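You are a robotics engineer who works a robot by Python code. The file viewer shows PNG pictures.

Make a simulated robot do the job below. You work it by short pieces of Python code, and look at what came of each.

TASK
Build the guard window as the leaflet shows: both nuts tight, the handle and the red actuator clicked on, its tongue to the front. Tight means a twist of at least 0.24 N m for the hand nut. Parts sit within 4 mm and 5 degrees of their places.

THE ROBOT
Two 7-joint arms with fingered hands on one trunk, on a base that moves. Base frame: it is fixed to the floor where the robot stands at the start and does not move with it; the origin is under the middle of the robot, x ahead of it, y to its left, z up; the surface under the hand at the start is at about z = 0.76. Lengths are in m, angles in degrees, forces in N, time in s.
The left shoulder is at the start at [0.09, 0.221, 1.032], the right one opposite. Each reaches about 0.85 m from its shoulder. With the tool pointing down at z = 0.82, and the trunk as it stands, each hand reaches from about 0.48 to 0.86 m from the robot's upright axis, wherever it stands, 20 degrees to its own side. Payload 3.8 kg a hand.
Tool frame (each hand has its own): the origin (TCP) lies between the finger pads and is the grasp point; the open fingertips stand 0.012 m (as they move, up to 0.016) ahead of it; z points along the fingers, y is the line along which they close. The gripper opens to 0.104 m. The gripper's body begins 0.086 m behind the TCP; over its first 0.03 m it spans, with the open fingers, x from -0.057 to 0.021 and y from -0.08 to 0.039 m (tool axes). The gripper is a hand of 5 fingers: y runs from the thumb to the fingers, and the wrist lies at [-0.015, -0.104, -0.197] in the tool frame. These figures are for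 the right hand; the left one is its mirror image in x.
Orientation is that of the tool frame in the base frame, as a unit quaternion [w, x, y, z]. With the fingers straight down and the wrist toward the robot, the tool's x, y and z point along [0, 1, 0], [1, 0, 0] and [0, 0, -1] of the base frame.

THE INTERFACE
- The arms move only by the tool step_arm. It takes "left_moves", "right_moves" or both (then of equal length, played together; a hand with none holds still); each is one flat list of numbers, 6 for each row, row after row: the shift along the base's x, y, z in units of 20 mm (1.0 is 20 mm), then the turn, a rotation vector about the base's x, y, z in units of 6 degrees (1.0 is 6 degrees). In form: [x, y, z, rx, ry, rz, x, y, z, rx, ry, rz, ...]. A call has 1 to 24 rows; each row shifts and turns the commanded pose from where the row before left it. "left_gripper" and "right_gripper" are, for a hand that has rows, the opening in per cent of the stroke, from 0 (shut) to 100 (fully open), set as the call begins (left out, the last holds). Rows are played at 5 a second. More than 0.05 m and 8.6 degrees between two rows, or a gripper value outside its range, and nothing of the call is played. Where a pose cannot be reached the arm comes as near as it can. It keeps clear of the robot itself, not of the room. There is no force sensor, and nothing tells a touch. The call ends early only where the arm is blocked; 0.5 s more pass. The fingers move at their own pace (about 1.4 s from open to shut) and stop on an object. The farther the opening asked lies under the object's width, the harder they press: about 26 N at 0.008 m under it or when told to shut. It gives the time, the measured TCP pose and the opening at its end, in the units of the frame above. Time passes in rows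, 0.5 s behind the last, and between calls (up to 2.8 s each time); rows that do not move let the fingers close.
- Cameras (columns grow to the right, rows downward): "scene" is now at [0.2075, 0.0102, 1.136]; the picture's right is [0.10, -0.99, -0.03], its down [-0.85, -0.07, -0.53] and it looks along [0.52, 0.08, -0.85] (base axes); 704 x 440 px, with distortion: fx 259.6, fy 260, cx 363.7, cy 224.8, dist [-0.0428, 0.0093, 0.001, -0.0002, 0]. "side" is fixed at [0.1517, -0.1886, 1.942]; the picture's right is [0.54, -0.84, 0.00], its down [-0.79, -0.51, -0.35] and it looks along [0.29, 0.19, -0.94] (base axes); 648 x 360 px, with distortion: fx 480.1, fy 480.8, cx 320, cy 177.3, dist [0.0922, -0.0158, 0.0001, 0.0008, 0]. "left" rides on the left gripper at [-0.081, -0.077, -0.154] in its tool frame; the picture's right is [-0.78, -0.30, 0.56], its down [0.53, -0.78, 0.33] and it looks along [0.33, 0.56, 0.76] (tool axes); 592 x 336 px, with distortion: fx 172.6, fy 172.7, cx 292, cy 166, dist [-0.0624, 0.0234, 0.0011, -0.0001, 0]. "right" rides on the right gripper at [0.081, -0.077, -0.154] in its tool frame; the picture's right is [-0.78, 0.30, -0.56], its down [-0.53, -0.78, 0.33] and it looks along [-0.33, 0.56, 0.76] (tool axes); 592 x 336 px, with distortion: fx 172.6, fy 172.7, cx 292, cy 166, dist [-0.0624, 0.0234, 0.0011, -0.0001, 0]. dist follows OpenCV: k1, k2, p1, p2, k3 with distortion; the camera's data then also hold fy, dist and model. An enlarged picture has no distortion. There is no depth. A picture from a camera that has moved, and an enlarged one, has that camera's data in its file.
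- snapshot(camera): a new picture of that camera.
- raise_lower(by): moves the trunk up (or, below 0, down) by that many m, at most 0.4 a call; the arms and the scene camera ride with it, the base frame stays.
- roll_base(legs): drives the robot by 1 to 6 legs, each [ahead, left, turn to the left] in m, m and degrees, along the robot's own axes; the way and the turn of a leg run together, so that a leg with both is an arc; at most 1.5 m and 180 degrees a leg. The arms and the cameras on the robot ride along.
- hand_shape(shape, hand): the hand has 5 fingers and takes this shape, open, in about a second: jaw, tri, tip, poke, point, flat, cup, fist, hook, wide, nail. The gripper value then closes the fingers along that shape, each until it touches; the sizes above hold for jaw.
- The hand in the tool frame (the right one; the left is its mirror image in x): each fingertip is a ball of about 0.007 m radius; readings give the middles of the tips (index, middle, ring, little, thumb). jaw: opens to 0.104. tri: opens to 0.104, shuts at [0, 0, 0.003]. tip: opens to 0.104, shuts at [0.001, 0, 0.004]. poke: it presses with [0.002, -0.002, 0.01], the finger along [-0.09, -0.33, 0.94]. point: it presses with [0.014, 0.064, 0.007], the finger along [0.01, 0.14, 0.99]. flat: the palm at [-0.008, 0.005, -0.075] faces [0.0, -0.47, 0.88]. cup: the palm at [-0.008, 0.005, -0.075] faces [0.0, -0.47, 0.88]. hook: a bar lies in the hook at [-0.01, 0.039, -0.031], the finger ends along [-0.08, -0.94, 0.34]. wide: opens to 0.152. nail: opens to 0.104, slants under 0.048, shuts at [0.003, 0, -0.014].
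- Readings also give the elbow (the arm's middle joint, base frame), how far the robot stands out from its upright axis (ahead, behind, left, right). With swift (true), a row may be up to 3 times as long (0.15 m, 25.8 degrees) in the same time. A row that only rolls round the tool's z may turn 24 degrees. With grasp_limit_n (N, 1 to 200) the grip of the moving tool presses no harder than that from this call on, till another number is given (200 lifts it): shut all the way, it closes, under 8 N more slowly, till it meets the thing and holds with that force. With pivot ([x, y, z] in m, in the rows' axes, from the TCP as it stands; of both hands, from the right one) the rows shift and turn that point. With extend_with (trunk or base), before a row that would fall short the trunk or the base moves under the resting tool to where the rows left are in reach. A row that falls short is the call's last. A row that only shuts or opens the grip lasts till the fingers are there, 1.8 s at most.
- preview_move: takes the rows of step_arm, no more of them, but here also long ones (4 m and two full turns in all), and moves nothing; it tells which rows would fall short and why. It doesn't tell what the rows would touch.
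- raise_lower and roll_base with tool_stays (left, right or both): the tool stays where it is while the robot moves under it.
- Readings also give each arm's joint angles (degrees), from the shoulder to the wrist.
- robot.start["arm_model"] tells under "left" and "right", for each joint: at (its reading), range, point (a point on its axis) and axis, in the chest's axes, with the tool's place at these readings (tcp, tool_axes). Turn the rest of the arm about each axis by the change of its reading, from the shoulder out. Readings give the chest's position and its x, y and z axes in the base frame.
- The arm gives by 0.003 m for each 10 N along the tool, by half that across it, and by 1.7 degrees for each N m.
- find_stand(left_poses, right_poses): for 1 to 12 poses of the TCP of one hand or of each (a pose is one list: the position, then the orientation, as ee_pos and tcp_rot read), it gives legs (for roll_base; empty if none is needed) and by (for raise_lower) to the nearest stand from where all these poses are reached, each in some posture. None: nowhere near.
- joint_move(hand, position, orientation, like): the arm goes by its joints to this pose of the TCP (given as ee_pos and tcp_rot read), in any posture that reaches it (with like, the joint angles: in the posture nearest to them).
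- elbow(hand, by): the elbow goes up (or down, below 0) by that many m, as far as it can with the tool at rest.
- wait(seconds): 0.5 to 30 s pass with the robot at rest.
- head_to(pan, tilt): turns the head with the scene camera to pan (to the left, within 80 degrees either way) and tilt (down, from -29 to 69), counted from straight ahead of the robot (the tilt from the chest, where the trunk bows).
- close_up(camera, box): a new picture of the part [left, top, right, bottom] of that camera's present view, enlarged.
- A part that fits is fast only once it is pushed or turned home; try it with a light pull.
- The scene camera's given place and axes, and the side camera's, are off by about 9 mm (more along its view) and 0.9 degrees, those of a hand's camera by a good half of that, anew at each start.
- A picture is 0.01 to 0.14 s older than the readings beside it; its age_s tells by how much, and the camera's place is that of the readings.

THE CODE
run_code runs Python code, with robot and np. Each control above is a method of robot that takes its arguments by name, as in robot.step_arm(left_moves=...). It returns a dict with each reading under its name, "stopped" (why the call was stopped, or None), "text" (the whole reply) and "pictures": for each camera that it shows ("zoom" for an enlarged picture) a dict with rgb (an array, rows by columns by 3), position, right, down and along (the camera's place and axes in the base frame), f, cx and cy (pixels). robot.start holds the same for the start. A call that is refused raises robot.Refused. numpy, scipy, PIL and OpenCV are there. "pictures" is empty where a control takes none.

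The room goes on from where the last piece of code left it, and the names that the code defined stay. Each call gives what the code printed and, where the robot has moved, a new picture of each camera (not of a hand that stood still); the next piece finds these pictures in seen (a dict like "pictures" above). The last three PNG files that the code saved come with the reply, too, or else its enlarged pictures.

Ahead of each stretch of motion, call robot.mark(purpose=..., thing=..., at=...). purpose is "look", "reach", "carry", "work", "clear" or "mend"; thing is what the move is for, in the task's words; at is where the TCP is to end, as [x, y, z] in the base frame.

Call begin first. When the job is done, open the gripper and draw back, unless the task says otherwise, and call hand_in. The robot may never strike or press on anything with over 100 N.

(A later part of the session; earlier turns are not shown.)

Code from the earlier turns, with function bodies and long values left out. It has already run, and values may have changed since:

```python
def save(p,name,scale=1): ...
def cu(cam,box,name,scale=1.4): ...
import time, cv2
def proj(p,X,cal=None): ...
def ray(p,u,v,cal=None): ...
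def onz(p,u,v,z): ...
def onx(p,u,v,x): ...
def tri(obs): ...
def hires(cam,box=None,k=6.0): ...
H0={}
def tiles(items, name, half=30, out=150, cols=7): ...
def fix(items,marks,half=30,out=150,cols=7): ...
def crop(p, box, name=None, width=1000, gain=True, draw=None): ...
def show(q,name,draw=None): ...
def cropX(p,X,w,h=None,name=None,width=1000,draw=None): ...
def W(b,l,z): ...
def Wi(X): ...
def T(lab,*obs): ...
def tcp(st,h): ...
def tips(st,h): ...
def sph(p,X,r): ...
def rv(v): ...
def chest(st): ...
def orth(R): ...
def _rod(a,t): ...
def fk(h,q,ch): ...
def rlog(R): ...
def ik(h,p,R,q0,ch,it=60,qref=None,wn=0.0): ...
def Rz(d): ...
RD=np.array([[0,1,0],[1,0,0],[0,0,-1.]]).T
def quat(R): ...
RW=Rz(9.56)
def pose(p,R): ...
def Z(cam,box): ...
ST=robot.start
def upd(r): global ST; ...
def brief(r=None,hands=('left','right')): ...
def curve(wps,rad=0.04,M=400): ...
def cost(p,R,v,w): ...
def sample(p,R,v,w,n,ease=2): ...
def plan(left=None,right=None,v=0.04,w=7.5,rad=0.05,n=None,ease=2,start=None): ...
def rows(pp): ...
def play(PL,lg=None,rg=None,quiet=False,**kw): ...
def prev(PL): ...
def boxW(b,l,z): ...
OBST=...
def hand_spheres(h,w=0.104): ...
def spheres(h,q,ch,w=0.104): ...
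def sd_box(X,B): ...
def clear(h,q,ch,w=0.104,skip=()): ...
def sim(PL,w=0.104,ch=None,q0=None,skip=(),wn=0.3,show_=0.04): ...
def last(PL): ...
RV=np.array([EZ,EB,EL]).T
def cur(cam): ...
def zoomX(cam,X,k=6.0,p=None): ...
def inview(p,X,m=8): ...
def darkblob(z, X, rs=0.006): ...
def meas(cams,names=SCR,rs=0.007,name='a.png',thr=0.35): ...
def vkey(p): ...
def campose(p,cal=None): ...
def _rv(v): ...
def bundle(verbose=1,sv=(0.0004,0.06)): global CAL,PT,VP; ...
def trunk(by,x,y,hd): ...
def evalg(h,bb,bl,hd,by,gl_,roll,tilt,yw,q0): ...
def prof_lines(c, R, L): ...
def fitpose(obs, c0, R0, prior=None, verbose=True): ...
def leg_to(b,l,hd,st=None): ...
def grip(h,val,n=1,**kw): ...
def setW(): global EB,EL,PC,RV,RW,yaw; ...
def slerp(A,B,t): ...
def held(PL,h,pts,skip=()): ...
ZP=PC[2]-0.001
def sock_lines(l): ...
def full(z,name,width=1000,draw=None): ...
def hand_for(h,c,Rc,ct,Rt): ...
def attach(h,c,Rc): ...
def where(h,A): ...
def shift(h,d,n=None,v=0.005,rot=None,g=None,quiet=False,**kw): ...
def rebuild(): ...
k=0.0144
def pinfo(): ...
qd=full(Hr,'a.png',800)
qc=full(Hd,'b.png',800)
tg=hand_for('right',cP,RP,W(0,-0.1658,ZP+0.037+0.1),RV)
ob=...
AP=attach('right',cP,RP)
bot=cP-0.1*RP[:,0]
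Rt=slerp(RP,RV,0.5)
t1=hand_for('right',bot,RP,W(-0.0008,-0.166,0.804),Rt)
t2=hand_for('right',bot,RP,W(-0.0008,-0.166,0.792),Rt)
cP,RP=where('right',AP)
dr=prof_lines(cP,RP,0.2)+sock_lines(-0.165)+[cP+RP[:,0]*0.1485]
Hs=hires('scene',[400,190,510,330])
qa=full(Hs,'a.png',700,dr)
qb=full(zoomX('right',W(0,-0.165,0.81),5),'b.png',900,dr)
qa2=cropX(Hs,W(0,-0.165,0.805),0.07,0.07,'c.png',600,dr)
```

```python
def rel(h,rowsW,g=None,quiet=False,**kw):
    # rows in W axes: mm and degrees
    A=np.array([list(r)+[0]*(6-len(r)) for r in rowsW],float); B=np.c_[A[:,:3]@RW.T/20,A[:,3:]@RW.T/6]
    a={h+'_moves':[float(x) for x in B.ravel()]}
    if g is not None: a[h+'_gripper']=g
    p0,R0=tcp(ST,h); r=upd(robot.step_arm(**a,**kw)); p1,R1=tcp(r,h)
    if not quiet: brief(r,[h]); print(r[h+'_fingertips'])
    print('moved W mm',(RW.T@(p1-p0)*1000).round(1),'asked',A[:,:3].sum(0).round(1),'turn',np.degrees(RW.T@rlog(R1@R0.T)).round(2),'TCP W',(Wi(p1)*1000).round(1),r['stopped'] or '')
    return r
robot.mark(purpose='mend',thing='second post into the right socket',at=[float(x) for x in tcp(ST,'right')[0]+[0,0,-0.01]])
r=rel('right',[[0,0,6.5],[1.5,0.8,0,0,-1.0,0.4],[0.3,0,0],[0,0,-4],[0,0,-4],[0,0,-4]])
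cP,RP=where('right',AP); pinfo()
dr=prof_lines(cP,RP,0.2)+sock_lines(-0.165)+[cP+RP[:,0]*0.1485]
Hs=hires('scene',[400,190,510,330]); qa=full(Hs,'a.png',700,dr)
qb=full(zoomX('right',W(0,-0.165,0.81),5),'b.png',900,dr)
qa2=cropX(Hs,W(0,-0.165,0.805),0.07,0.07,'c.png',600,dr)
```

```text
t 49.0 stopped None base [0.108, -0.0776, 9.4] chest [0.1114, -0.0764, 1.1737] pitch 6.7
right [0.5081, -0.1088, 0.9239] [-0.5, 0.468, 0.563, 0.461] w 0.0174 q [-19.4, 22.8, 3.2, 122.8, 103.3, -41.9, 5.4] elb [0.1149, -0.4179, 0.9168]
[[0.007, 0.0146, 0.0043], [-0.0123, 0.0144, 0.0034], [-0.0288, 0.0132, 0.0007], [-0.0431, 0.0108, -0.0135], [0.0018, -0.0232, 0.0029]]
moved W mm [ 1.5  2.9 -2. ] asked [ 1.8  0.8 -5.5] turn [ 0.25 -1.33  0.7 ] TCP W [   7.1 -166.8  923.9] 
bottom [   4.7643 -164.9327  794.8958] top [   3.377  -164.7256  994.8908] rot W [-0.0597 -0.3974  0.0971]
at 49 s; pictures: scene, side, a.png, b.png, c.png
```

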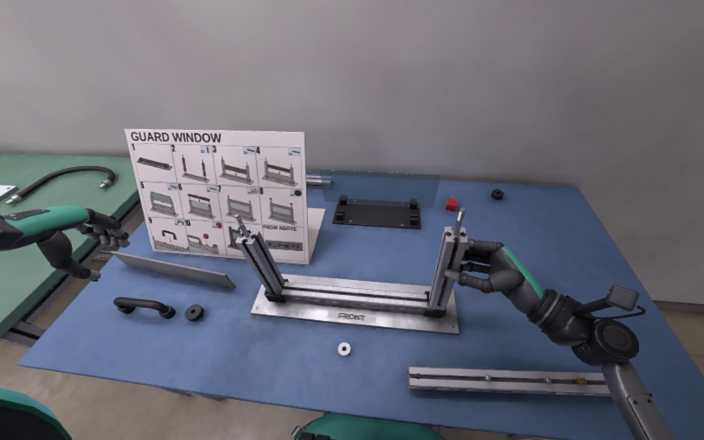

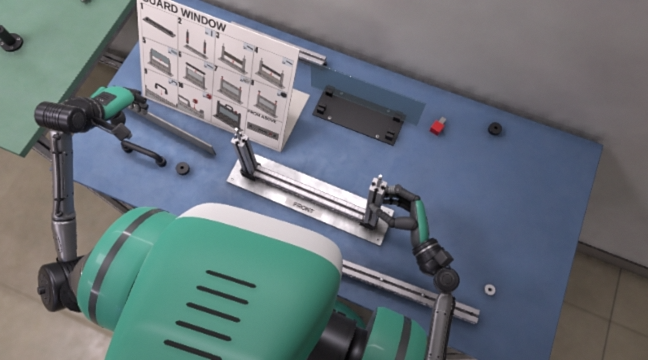

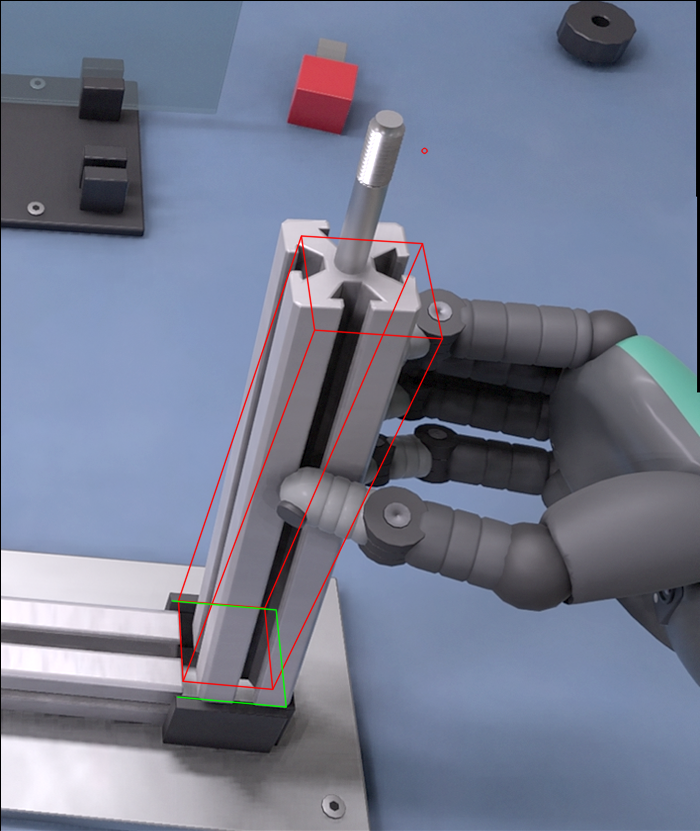

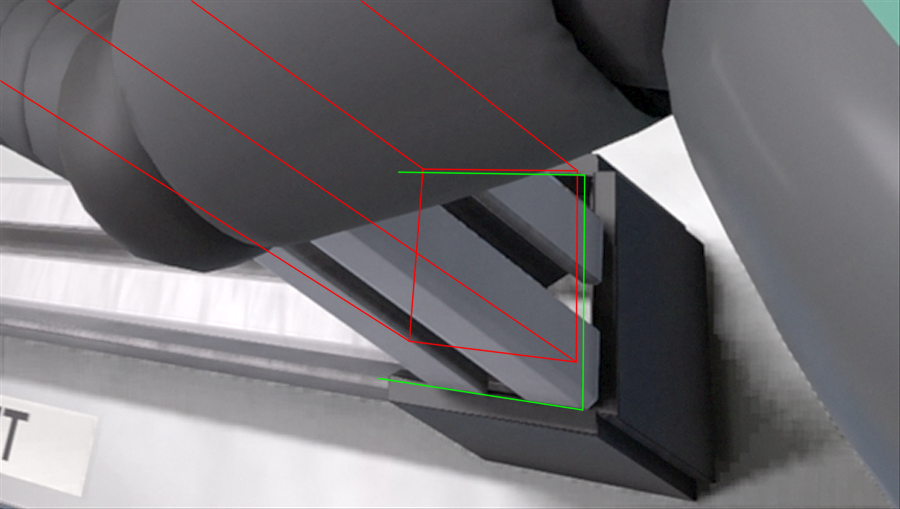

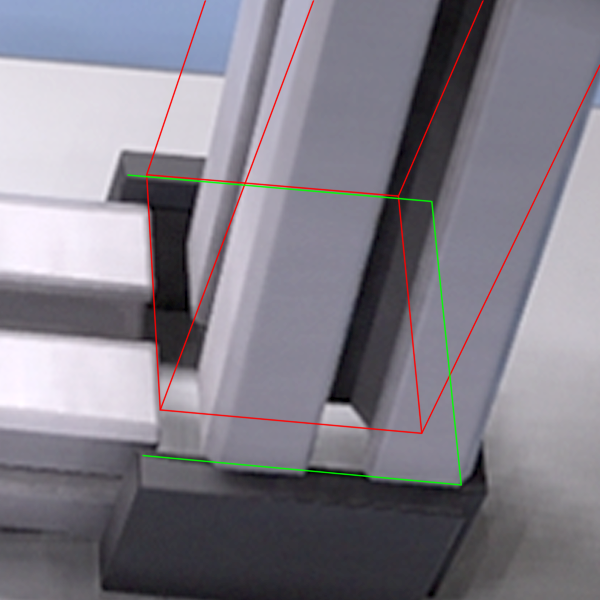

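```python
r=rel('right',[[0,0,6],[0,0,6],[-2,1,4],[0,0,0]])
cP,RP=where('right',AP); pinfo()
def look_post():
    global qa,qb,qa2
    dr=prof_lines(cP,RP,0.2)+sock_lines(-0.165)+[cP+RP[:,0]*0.1485]
    Hs=hires('scene',[400,190,510,330]); qa=full(Hs,'a.png',700,dr)
    qb=full(zoomX('right',W(0,-0.165,0.81),5),'b.png',900,dr)
    qa2=cropX(Hs,W(0,-0.165,0.805),0.07,0.07,'c.png',600,dr)
look_post()
```

```text
t 50.0 stopped None base [0.108, -0.0777, 9.4] chest [0.1132, -0.0772, 1.1739] pitch 6.7
right [0.5051, -0.1104, 0.9322] [-0.5, 0.474, 0.563, 0.456] w 0.0177 q [-20.2, 24.7, 3.2, 125.0, 102.2, -40.3, 8.3] elb [0.1152, -0.4275, 0.9191]
[[0.0051, 0.0139, 0.004], [-0.0109, 0.0144, 0.003], [-0.0275, 0.0142, -0.0008], [-0.0431, 0.0108, -0.0135], [-0.0014, -0.0234, 0.0027]]
moved W mm [-3.2 -1.1  8.3] asked [-2.  1. 16.] turn [-0.56  0.69 -0.1 ] TCP W [   3.8 -167.8  932.2] 
bottom [  -0.0088 -167.2657  803.2208] top [   1.0099 -165.1034 1003.2066] rot W [-0.6195  0.2918 -0.0013]
at 50 s; pictures: scene, right, side, a.png, b.png, c.png
```

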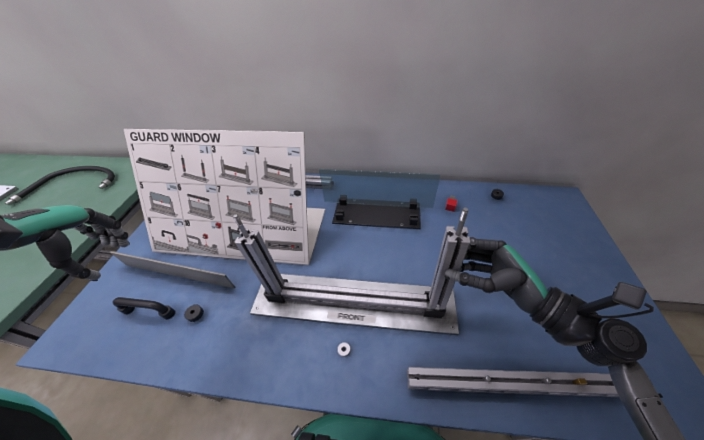

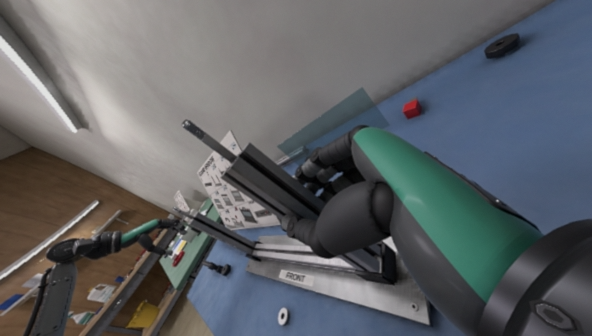

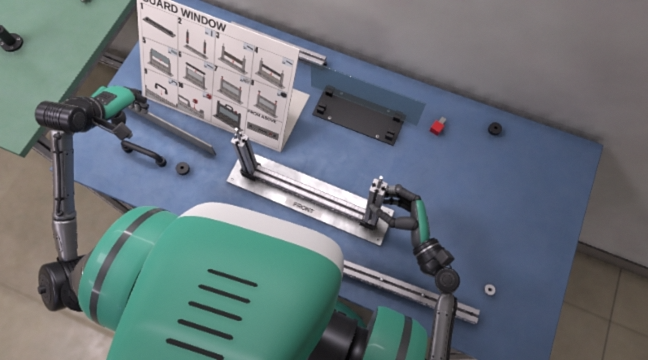

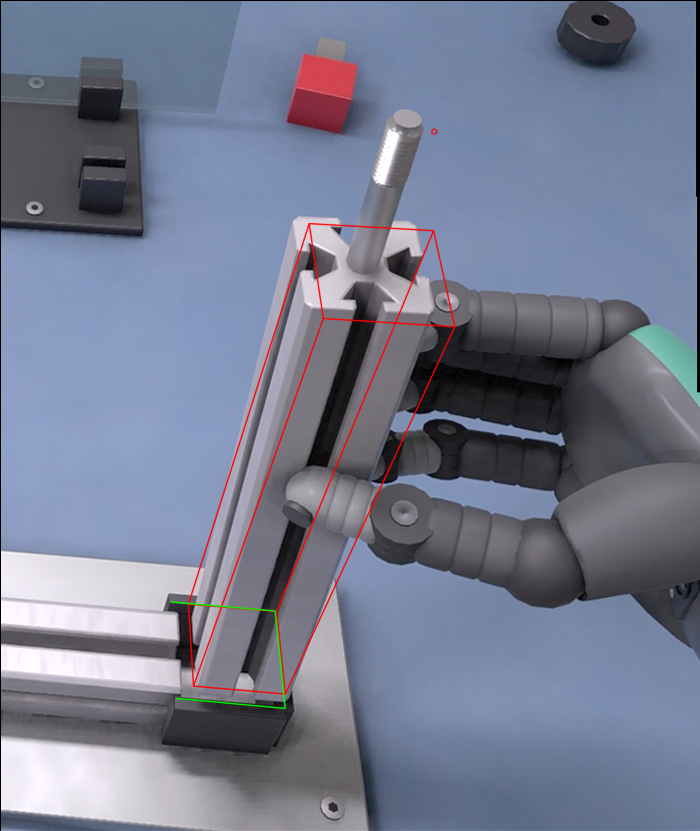

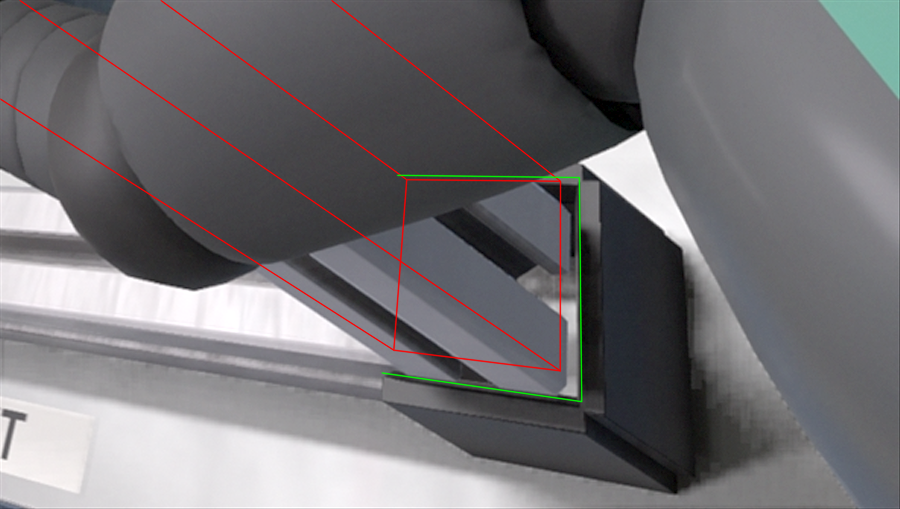

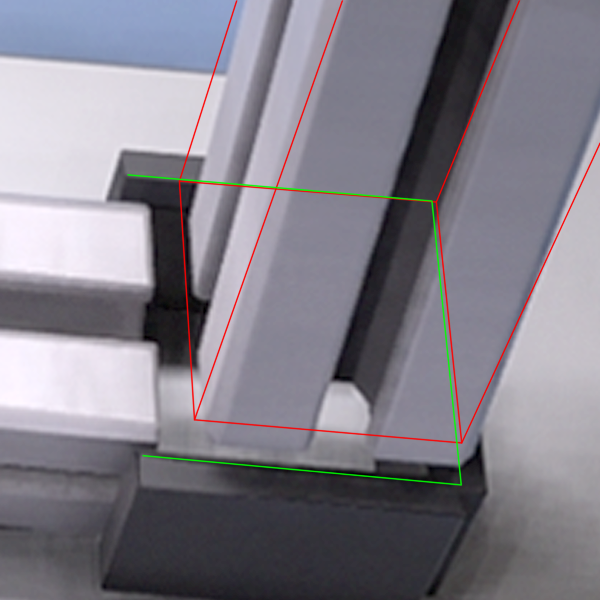

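```python
ob=[((0.1485,0,0),qa,407,119),((0.1,k,k),qa,296,216),((0.1,-k,k),qa,303,312),((0.1,-k,-k),qa,432,318),((0.1,-0.015,0.004),qa,355,312),((0.1,-0.015,-0.004),qa,389,315),((0.1,k,-k),qa,416,222),
((-0.1,k,k),qa2,189,214),((-0.1,-k,k),qa2,212,441),((-0.1,-k,-k),qa2,471,460),((-0.1,-0.015,0.004),qa2,309,452),((-0.1,-0.015,-0.004),qa2,381,459),
((-0.1,-k,-k),qb,559,392),((-0.1,-k,k),qb,403,370),((-0.1,-0.004,-0.015),qb,567,322),((-0.1,0.004,-0.015),qb,569,270)]
cP,RP=fitpose(ob,cP,RP,prior=[1,1,0.001,1,1,1]); pinfo(); AP=attach('right',cP,RP); print(AP)
```

```text
d mm [-1.0085  1.0863  0.2061] deg [-1.7441  1.2342 -0.4766] res mm [0.1 1.1 1.3 0.8 0.5 0.3 0.9 1.1 0.2 0.4 0.5 0.4 0.5 0.5 0.4 0.4]
bottom [  -3.472  -168.6523  803.5385] top [   2.8464 -161.2385 1003.3012] rot W [-2.1322  1.802  -0.4737]
(array([-0.0283, -0.0054,  0.0051]), array([[ 0.9965, -0.0685,  0.0475],
       [ 0.0698,  0.9972, -0.0263],
       [-0.0456,  0.0295,  0.9985]]))
at 50 s; pictures: none, as the robot has not moved
```

```python
r=rel('right',[[2,1.5,-0.5],[2,1.5,-1]])
cP,RP=where('right',AP); pinfo(); look_post()
```

```text
t 50.9 stopped None base [0.108, -0.0776, 9.4] chest [0.1134, -0.0772, 1.1739] pitch 6.7
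right [0.5093, -0.1061, 0.931] [-0.501, 0.474, 0.562, 0.457] w 0.0177 q [-19.0, 24.6, 2.3, 124.2, 101.7, -40.1, 8.5] elb [0.1225, -0.4259, 0.9189]
[[0.0051, 0.0139, 0.004], [-0.0109, 0.0144, 0.003], [-0.0275, 0.0142, -0.0008], [-0.0431, 0.0108, -0.0135], [-0.0014, -0.0234, 0.0027]]
moved W mm [ 4.9  3.5 -1.2] asked [ 4.   3.  -1.5] turn [ 0.18  0.04 -0.06] TCP W [   8.7 -164.3  931. ] 
bottom [   1.3    -164.7009  802.3415] top [   7.7583 -157.9211 1002.1222] rot W [-1.9515  1.8419 -0.5295]
at 51 s; pictures: scene, right, side, a.png, b.png, c.png
```

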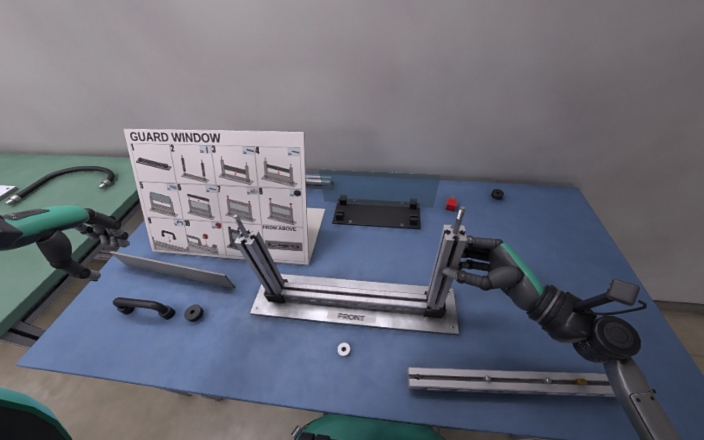

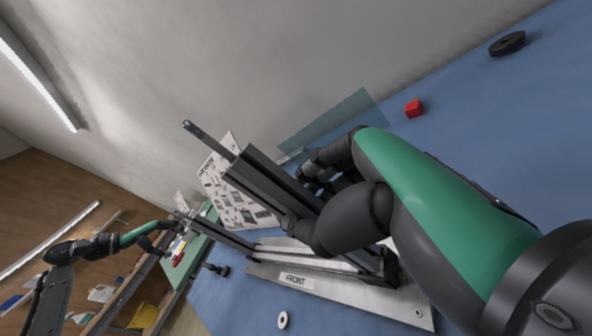

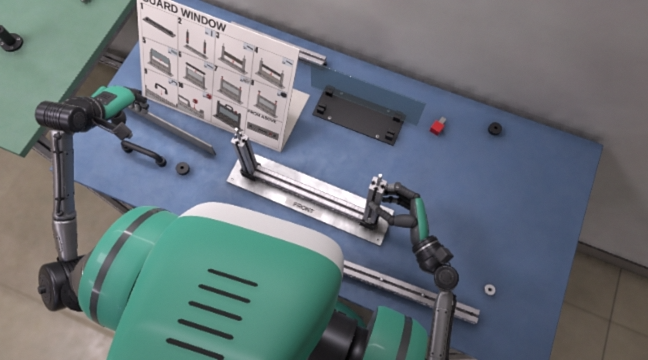

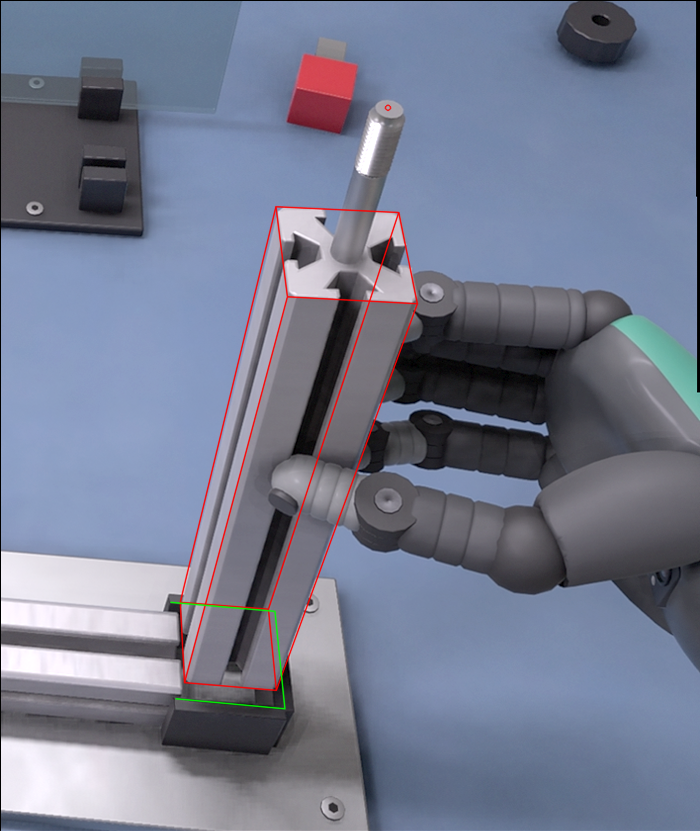

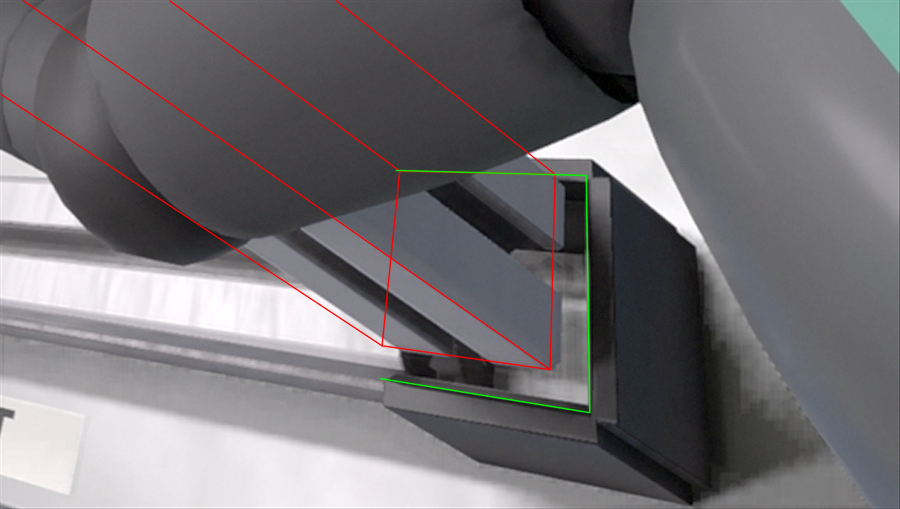

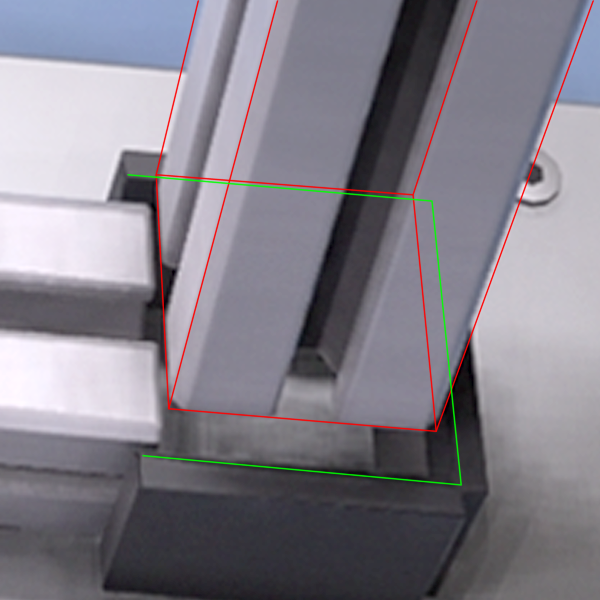

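```python
robot.mark(purpose='carry',thing='second post into the right socket',at=[float(x) for x in tcp(ST,'right')[0]+[0,0,-0.033]])
r=rel('right',[[-0.7,-0.6,-2.5],[-0.2,-0.2,-3],[-0.3,-0.3,-3],[-0.5,-0.5,-2]])
cP,RP=where('right',AP); pinfo(); look_post()
```

```text
t 52.0 stopped None base [0.108, -0.0776, 9.4] chest [0.1135, -0.0772, 1.1739] pitch 6.7
right [0.508, -0.1066, 0.9202] [-0.502, 0.474, 0.562, 0.456] w 0.0174 q [-19.6, 23.5, 2.4, 122.8, 102.8, -40.8, 5.8] elb [0.1168, -0.4225, 0.9165]
[[0.0051, 0.0139, 0.004], [-0.0104, 0.0134, 0.004], [-0.0262, 0.0135, -0.0002], [-0.0433, 0.0112, -0.0124], [0.0001, -0.0227, 0.003]]
moved W mm [ -1.4  -0.3 -10.8] asked [ -1.7  -1.6 -10.5] turn [0.01 0.12 0.11] TCP W [   7.3 -164.6  920.2] 
bottom [  -0.3309 -164.9695  791.557 ] top [   6.5283 -158.2113  991.325 ] rot W [-1.944   1.9587 -0.4176]
at 52 s; pictures: scene, right, side, a.png, b.png, c.png
```

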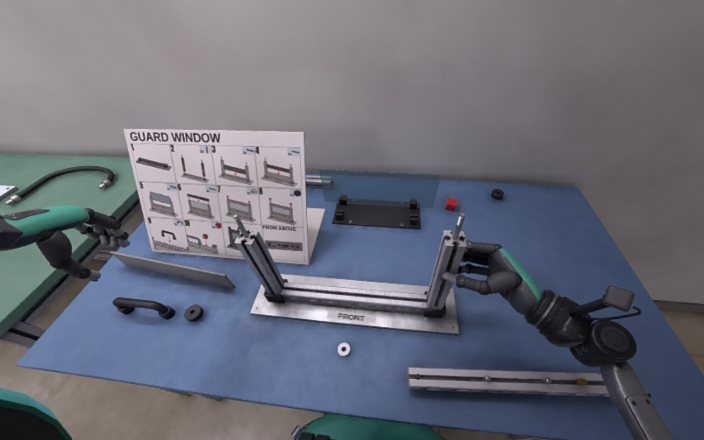

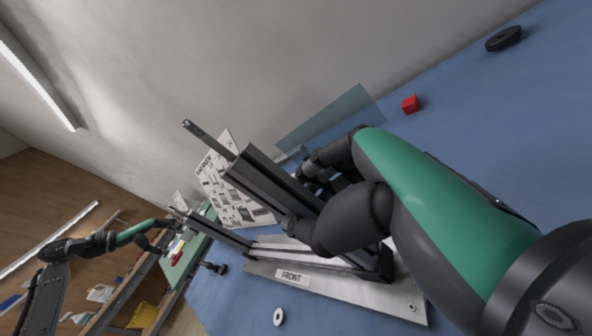

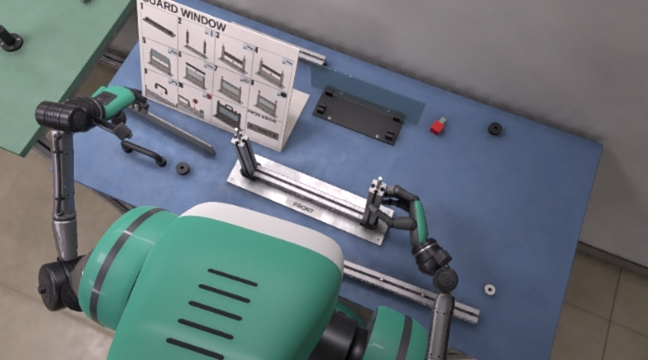

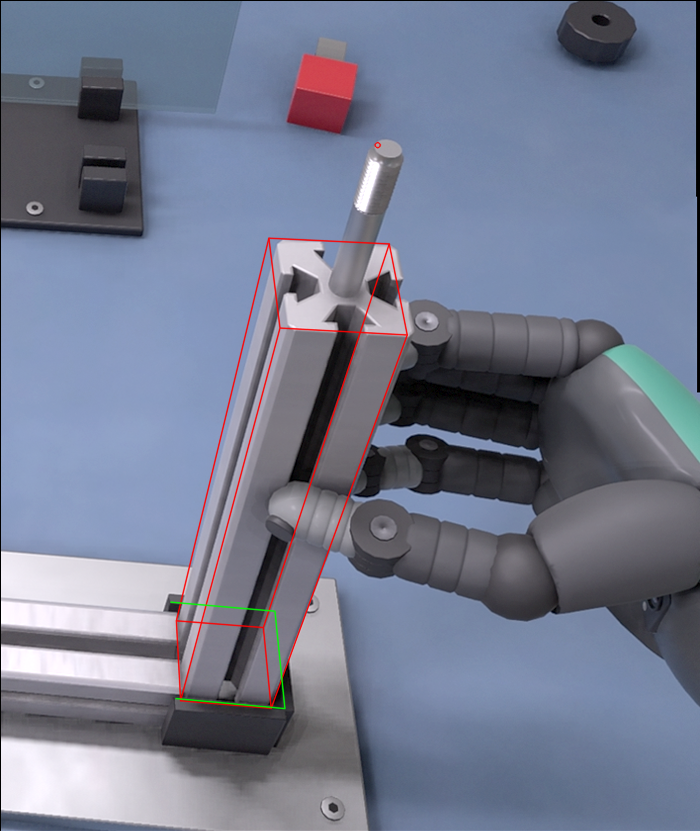

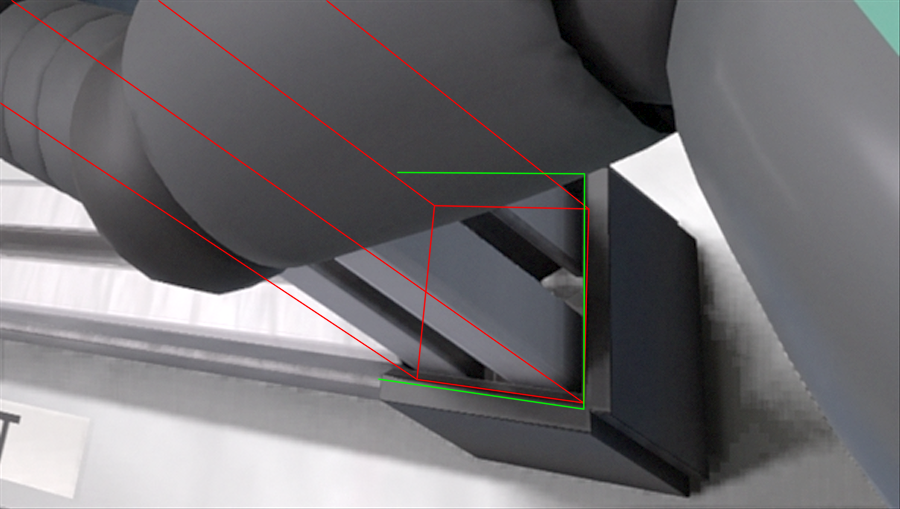

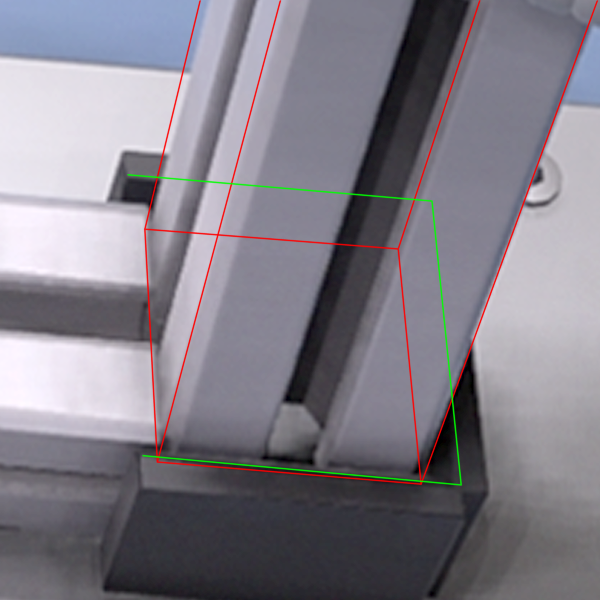

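```python
robot.mark(purpose='work',thing='second post, pushed home',at=[float(x) for x in tcp(ST,'right')[0]+[0,0,-0.023]])
r=rel('right',[[-2,-1.7,-2,0.8,-0.9,0.2],[-2,-1.7,-3,0.8,-0.9,0.2],[0,0,-5],[0,0,-5],[0,0,-5],[0,0,-5.5]])
cP,RP=where('right',AP); pinfo()
idealR=prof_lines(W(0,-0.165,ZP+0.1),RV,0.2)+[W(0,-0.165,ZP+0.2485)]
qa=full(Z('scene',[400,215,510,325]),'a.png',1000,idealR); qb=full(Z('side',[345,170,415,235]),'b.png',900,idealR)
```

```text
t 53.5 stopped None base [0.108, -0.0776, 9.4] chest [0.1132, -0.0771, 1.174] pitch 6.7
right [0.5049, -0.111, 0.8975] [-0.503, 0.457, 0.563, 0.47] w 0.0173 q [-19.6, 19.2, 3.1, 117.4, 108.1, -45.3, -4.3] elb [0.1098, -0.4029, 0.9094]
[[0.0051, 0.0139, 0.004], [-0.0104, 0.0134, 0.004], [-0.0268, 0.0147, 0.0016], [-0.0433, 0.0112, -0.0124], [0.0001, -0.0227, 0.003]]
moved W mm [ -3.8  -3.8 -22.7] asked [ -4.   -3.4 -25.5] turn [ 1.58 -1.93  0.4 ] TCP W [   3.5 -168.4  897.5] 
bottom [   0.2118 -165.2755  768.7095] top [   0.3004 -164.0116  968.7055] rot W [-0.3621  0.0253 -0.0273]
at 54 s; pictures: scene, right, side, a.png, b.png
```

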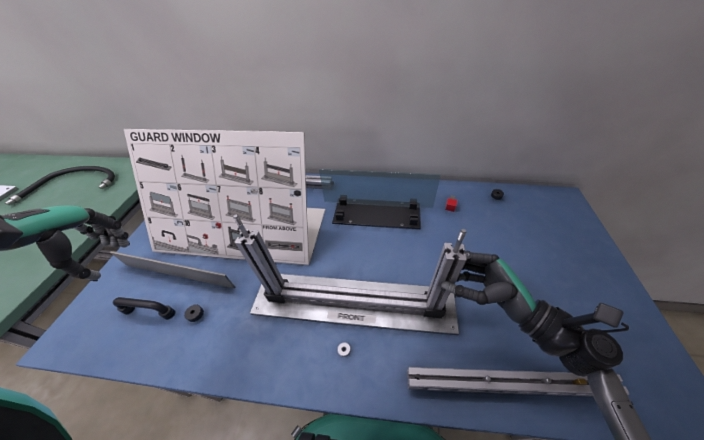

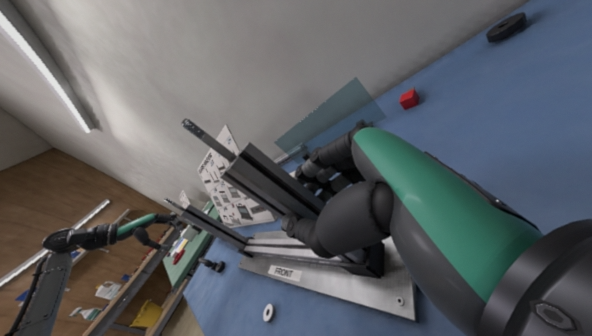

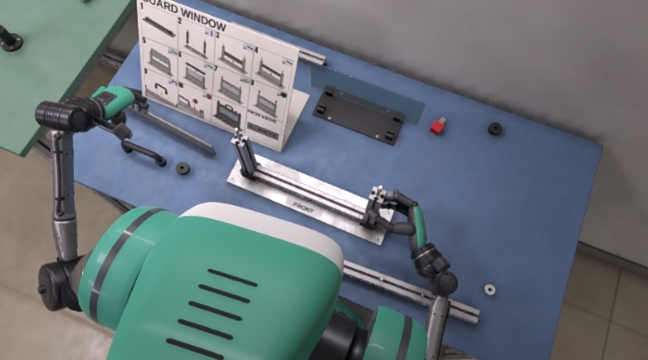

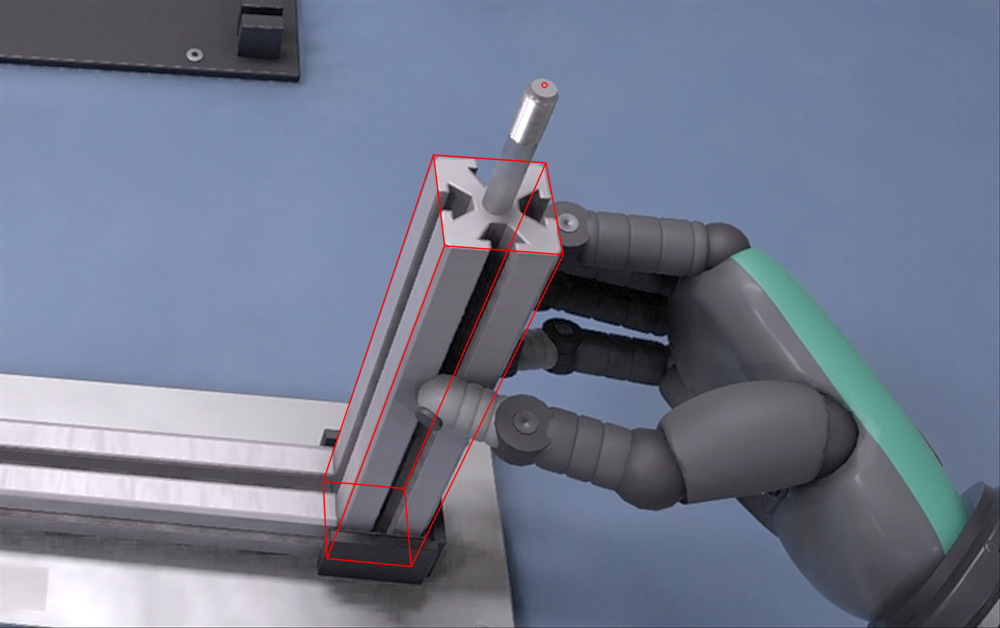

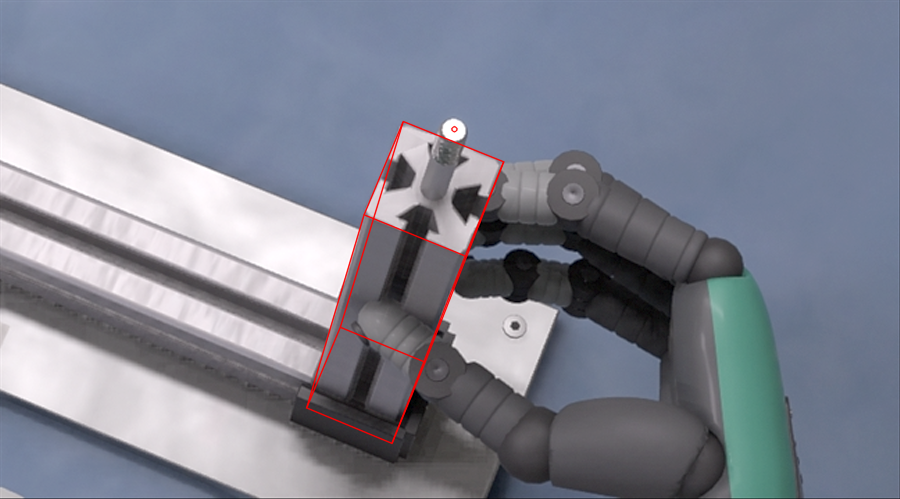

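```python
OBST['postR']=boxW((-0.015,0.015),(-0.18,-0.15),(ZP,ZP+0.2)); OBST['studR']=boxW((-0.004,0.004),(-0.169,-0.161),(ZP,ZP+0.249))
s=H0['side']; qc_=crop(H0['side'],[950,80,2450,900],None,1100); qa_=crop(H0['scene'],[1700,250,3000,900],None,1100); qb_=crop(H0['right'],[600,0,1900,950],None,1100)
a=T('mid top back R',(qa_,185,237),(qb_,408,240),(qc_,473,188)); b=onz(qc_,55,37,a[2]); print(Wi(b))
T('pane top L',(qa_,103,125),(qb_,290,135),(qc_,404,211)); T('leaflet top R',(qc_,354,158),(H0['left'],145/.3,142/.3))
OB2={k:v for k,v in OBST.items() if k!='dark'}
def midpose(gl_,roll,tilt,yw=0):
    R=RW@Rz(yw)@rv([0,np.radians(tilt),0])@rv([np.radians(roll),0,0])@RD
    return W(0.377,gl_,0.776)-R@[-0.006,0,0.004],R
def clr(h,q,ch,w=0.05):
    S,lab=spheres(h,q,ch,w); lab=np.array(lab); res={}
    for n,B in OB2.items():
        d=sd_box(S[:,:3],B)-S[:,3]
        if n in('table','wall'): d=d+0.03*(lab=='hand')
        i=d.argmin(); res[n]=(round(float(d[i]),3),str(lab[i]))
    return res
def swivel(h,p,R,q,ch,steps=8,dq=4):
    out=[q]
    for sg in (-1,1):
        qq=q.copy(); prevn=None
        for k in range(steps):
            pp,RR,P,A=fk(h,qq,ch); J=np.vstack([np.cross(A,pp-P).T,0.2*A.T]); n=np.linalg.svd(J)[2][-1]
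            if prevn is None: n=n*np.sign((np.cross(A[:3],P[3]-P[:3])[:,2]@n[:3]))*sg
            else: n=n*np.sign(n@prevn)
            prevn=n; qq,e,ea=ik(h,p,R,qq+n*dq*3,ch,it=15)
            if e>0.001: break
            out=[qq]+out if sg<0 else out+[qq]
    return out
import itertools
t0=time.time(); RES=[]
for by,bb,hd,bl,(roll,tilt) in itertools.product([0.0,0.12,-0.06],[0],[0,12,24],[0.0,0.08,0.16,0.24],[(15,8),(22,10),(30,12)]):
    bb=-0.37 if by<0.05 else -0.225-0.15*np.cos(np.radians(hd))-0.135*np.sin(np.radians(hd))
    X=W(bb,bl,0); ch=trunk(by,X[0],X[1],9.6+hd); p,R=midpose(0.27,roll,tilt)
    q,e,ea=ik('right',p,R,[85,45,-65,75,60,-60,55],ch)
    if e>0.001: continue
    L=[(min(v[0] for v in clr('right',qq,ch).values()),qq) for qq in swivel('right',p,R,q,ch,5)]
    i=int(np.argmax([x[0] for x in L])); RES.append((L[i][0],by,round(bb,3),hd,bl,roll,tilt,[x[0] for x in L],L[i][1].round(0),{k:v for k,v in clr('right',L[i][1],ch).items() if v[0]<L[i][0]+0.012}))
RES.sort(key=lambda r:-r[0])
for r_ in RES[:14]: print(*r_)
```

```text
mid top back R [0.8392 0.2384 0.7887] W [391.413  120.3648 788.7271] [0.08, 0.13, 0.1]
[0.3899 0.4184 0.7887]
pane top L [0.7492 0.229  0.8814] W [301.0668 126.1372 881.3688] [0.36, 0.08, 0.44]
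leaflet top R [0.6813 0.2117 1.0247] W [ 231.2895  120.4156 1024.7043] [0.34, 0.34]
0.023 0.0 -0.37 24 0.08 30 12 [0.01, 0.014, 0.017, 0.02, 0.022, 0.023, 0.022, 0.022, 0.02, 0.018, 0.016] [ 87.  26. -64.  58.  60. -58.  66.] {'table': (0.023, 'hand'), 'leaflet': (0.023, 'fore'), 'postR': (0.023, 'upper')}
0.023 -0.06 -0.37 24 0.08 30 12 [-0.004, 0.007, 0.02, 0.023, 0.02, 0.015, 0.012, 0.009, 0.008, 0.008, 0.011] [ 86.  25. -45.  69.  48. -74.  65.] {'table': (0.023, 'hand'), 'pane': (0.03, 'fore'), 'base': (0.033, 'elbow'), 'postR': (0.027, 'upper')}
0.023 -0.06 -0.37 24 0.16 30 12 [-0.012, -0.0, 0.011, 0.023, 0.023, 0.023, 0.023, 0.023, 0.023, 0.023, 0.023] [ 81.  38. -42.  79.  55. -74.  63.] {'table': (0.023, 'hand'), 'leaflet': (0.032, 'fore'), 'pane': (0.03, 'fore'), 'base': (0.024, 'elbow')}
0.023 -0.06 -0.37 24 0.24 30 12 [-0.016, -0.01, 0.001, 0.014, 0.023, 0.023, 0.022, 0.021, 0.019, 0.018, 0.016] [ 82.  54. -48.  85.  68. -69.  60.] {'table': (0.023, 'hand'), 'leaflet': (0.023, 'fore'), 'base': (0.029, 'elbow')}
0.021 0.0 -0.37 24 0.16 30 12 [0.008, 0.013, 0.016, 0.018, 0.02, 0.021, 0.021, 0.02, 0.018, 0.016, 0.014] [ 83.  40. -63.  70.  64. -58.  64.] {'table': (0.023, 'hand'), 'leaflet': (0.021, 'fore')}
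0.021 -0.06 -0.37 12 0.16 30 12 [-0.018, -0.009, 0.002, 0.015, 0.021, 0.021, 0.021, 0.02, 0.019, 0.017, 0.014] [ 93.  18. -54.  62.  57. -69.  58.] {'table': (0.023, 'hand'), 'leaflet': (0.021, 'fore'), 'base': (0.029, 'elbow')}
0.019 -0.06 -0.37 12 0.08 30 12 [0.007, 0.011, 0.014, 0.016, 0.018, 0.019, 0.019, 0.019, 0.017, 0.016, 0.013] [101.   5. -64.  45.  61. -63.  60.] {'table': (0.023, 'hand'), 'leaflet': (0.019, 'fore'), 'postR': (0.028, 'upper')}
0.019 -0.06 -0.37 24 0.08 22 10 [0.004, 0.016, 0.018, 0.018, 0.019, 0.018, 0.017, 0.015, 0.013, 0.009, 0.006] [ 94.  25. -56.  65.  51. -75.  65.] {'table': (0.026, 'hand'), 'leaflet': (0.019, 'fore')}
0.018 -0.06 -0.37 24 0.16 22 10 [-0.003, 0.009, 0.018, 0.018, 0.017, 0.016, 0.014, 0.012, 0.01, 0.007, 0.003] [ 81.  32. -38.  78.  45. -83.  58.] {'table': (0.023, 'elbow'), 'leaflet': (0.018, 'fore'), 'base': (0.021, 'elbow')}
0.015 -0.06 -0.37 12 0.24 30 12 [-0.033, -0.023, -0.012, 0.002, 0.015, 0.015, 0.015, 0.014, 0.013, 0.011, 0.008] [ 89.  31. -52.  71.  63. -70.  55.] {'table': (0.023, 'hand'), 'leaflet': (0.015, 'fore'), 'base': (0.017, 'elbow')}
0.014 0.0 -0.37 24 0.0 30 12 [0.003, 0.006, 0.009, 0.011, 0.012, 0.011, 0.012, 0.014, 0.013, 0.012, 0.01] [ 97.   8. -82.  33.  74. -50.  64.] {'table': (0.023, 'hand'), 'leaflet': (0.014, 'fore'), 'postR': (0.015, 'upper'), 'studR': (0.016, 'upper')}
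0.014 -0.06 -0.37 24 0.0 30 12 [0.014, 0.007, -0.001, -0.007, -0.012, -0.016, -0.019, -0.02, -0.021, -0.021, -0.018] [ 86.   1. -23.  51.  22. -76.  55.] {'table': (0.023, 'hand'), 'leaflet': (0.021, 'fore'), 'base': (0.014, 'elbow'), 'postR': (0.015, 'upper')}
0.011 0.0 -0.37 24 0.24 30 12 [0.002, 0.007, 0.009, 0.01, 0.011, 0.011, 0.011, 0.011, 0.01, 0.008, 0.006] [ 74.  49. -52.  77.  66. -60.  57.] {'leaflet': (0.011, 'fore')}
0.01 -0.06 -0.37 24 0.24 22 10 [-0.009, -0.001, 0.01, 0.01, 0.009, 0.007, 0.005, 0.003, 0.001, -0.002, -0.004] [ 76.  44. -34.  85.  53. -81.  54.] {'leaflet': (0.011, 'fore'), 'base': (0.01, 'elbow')}
at 54 s; pictures: none, as the robot has not moved
```

```python
cD=np.array([0.4245,0.4835,0.815]); RDp=Rz(93.76)
Hl=hires('left',[260,130,420,220]); qb=full(Hl,'b.png',1100)
Hs=hires('scene',[90,235,250,305]); qa=full(Hs,'a.png',1100)
qc=cropX(H0['side'],cD,0.33,0.24,'c.png',1000)
print(Wi(tcp(ST,'left')[0]))
```

```text
[-0.0473  0.414   0.9414]
at 54 s; pictures: b.png, a.png, c.png
```

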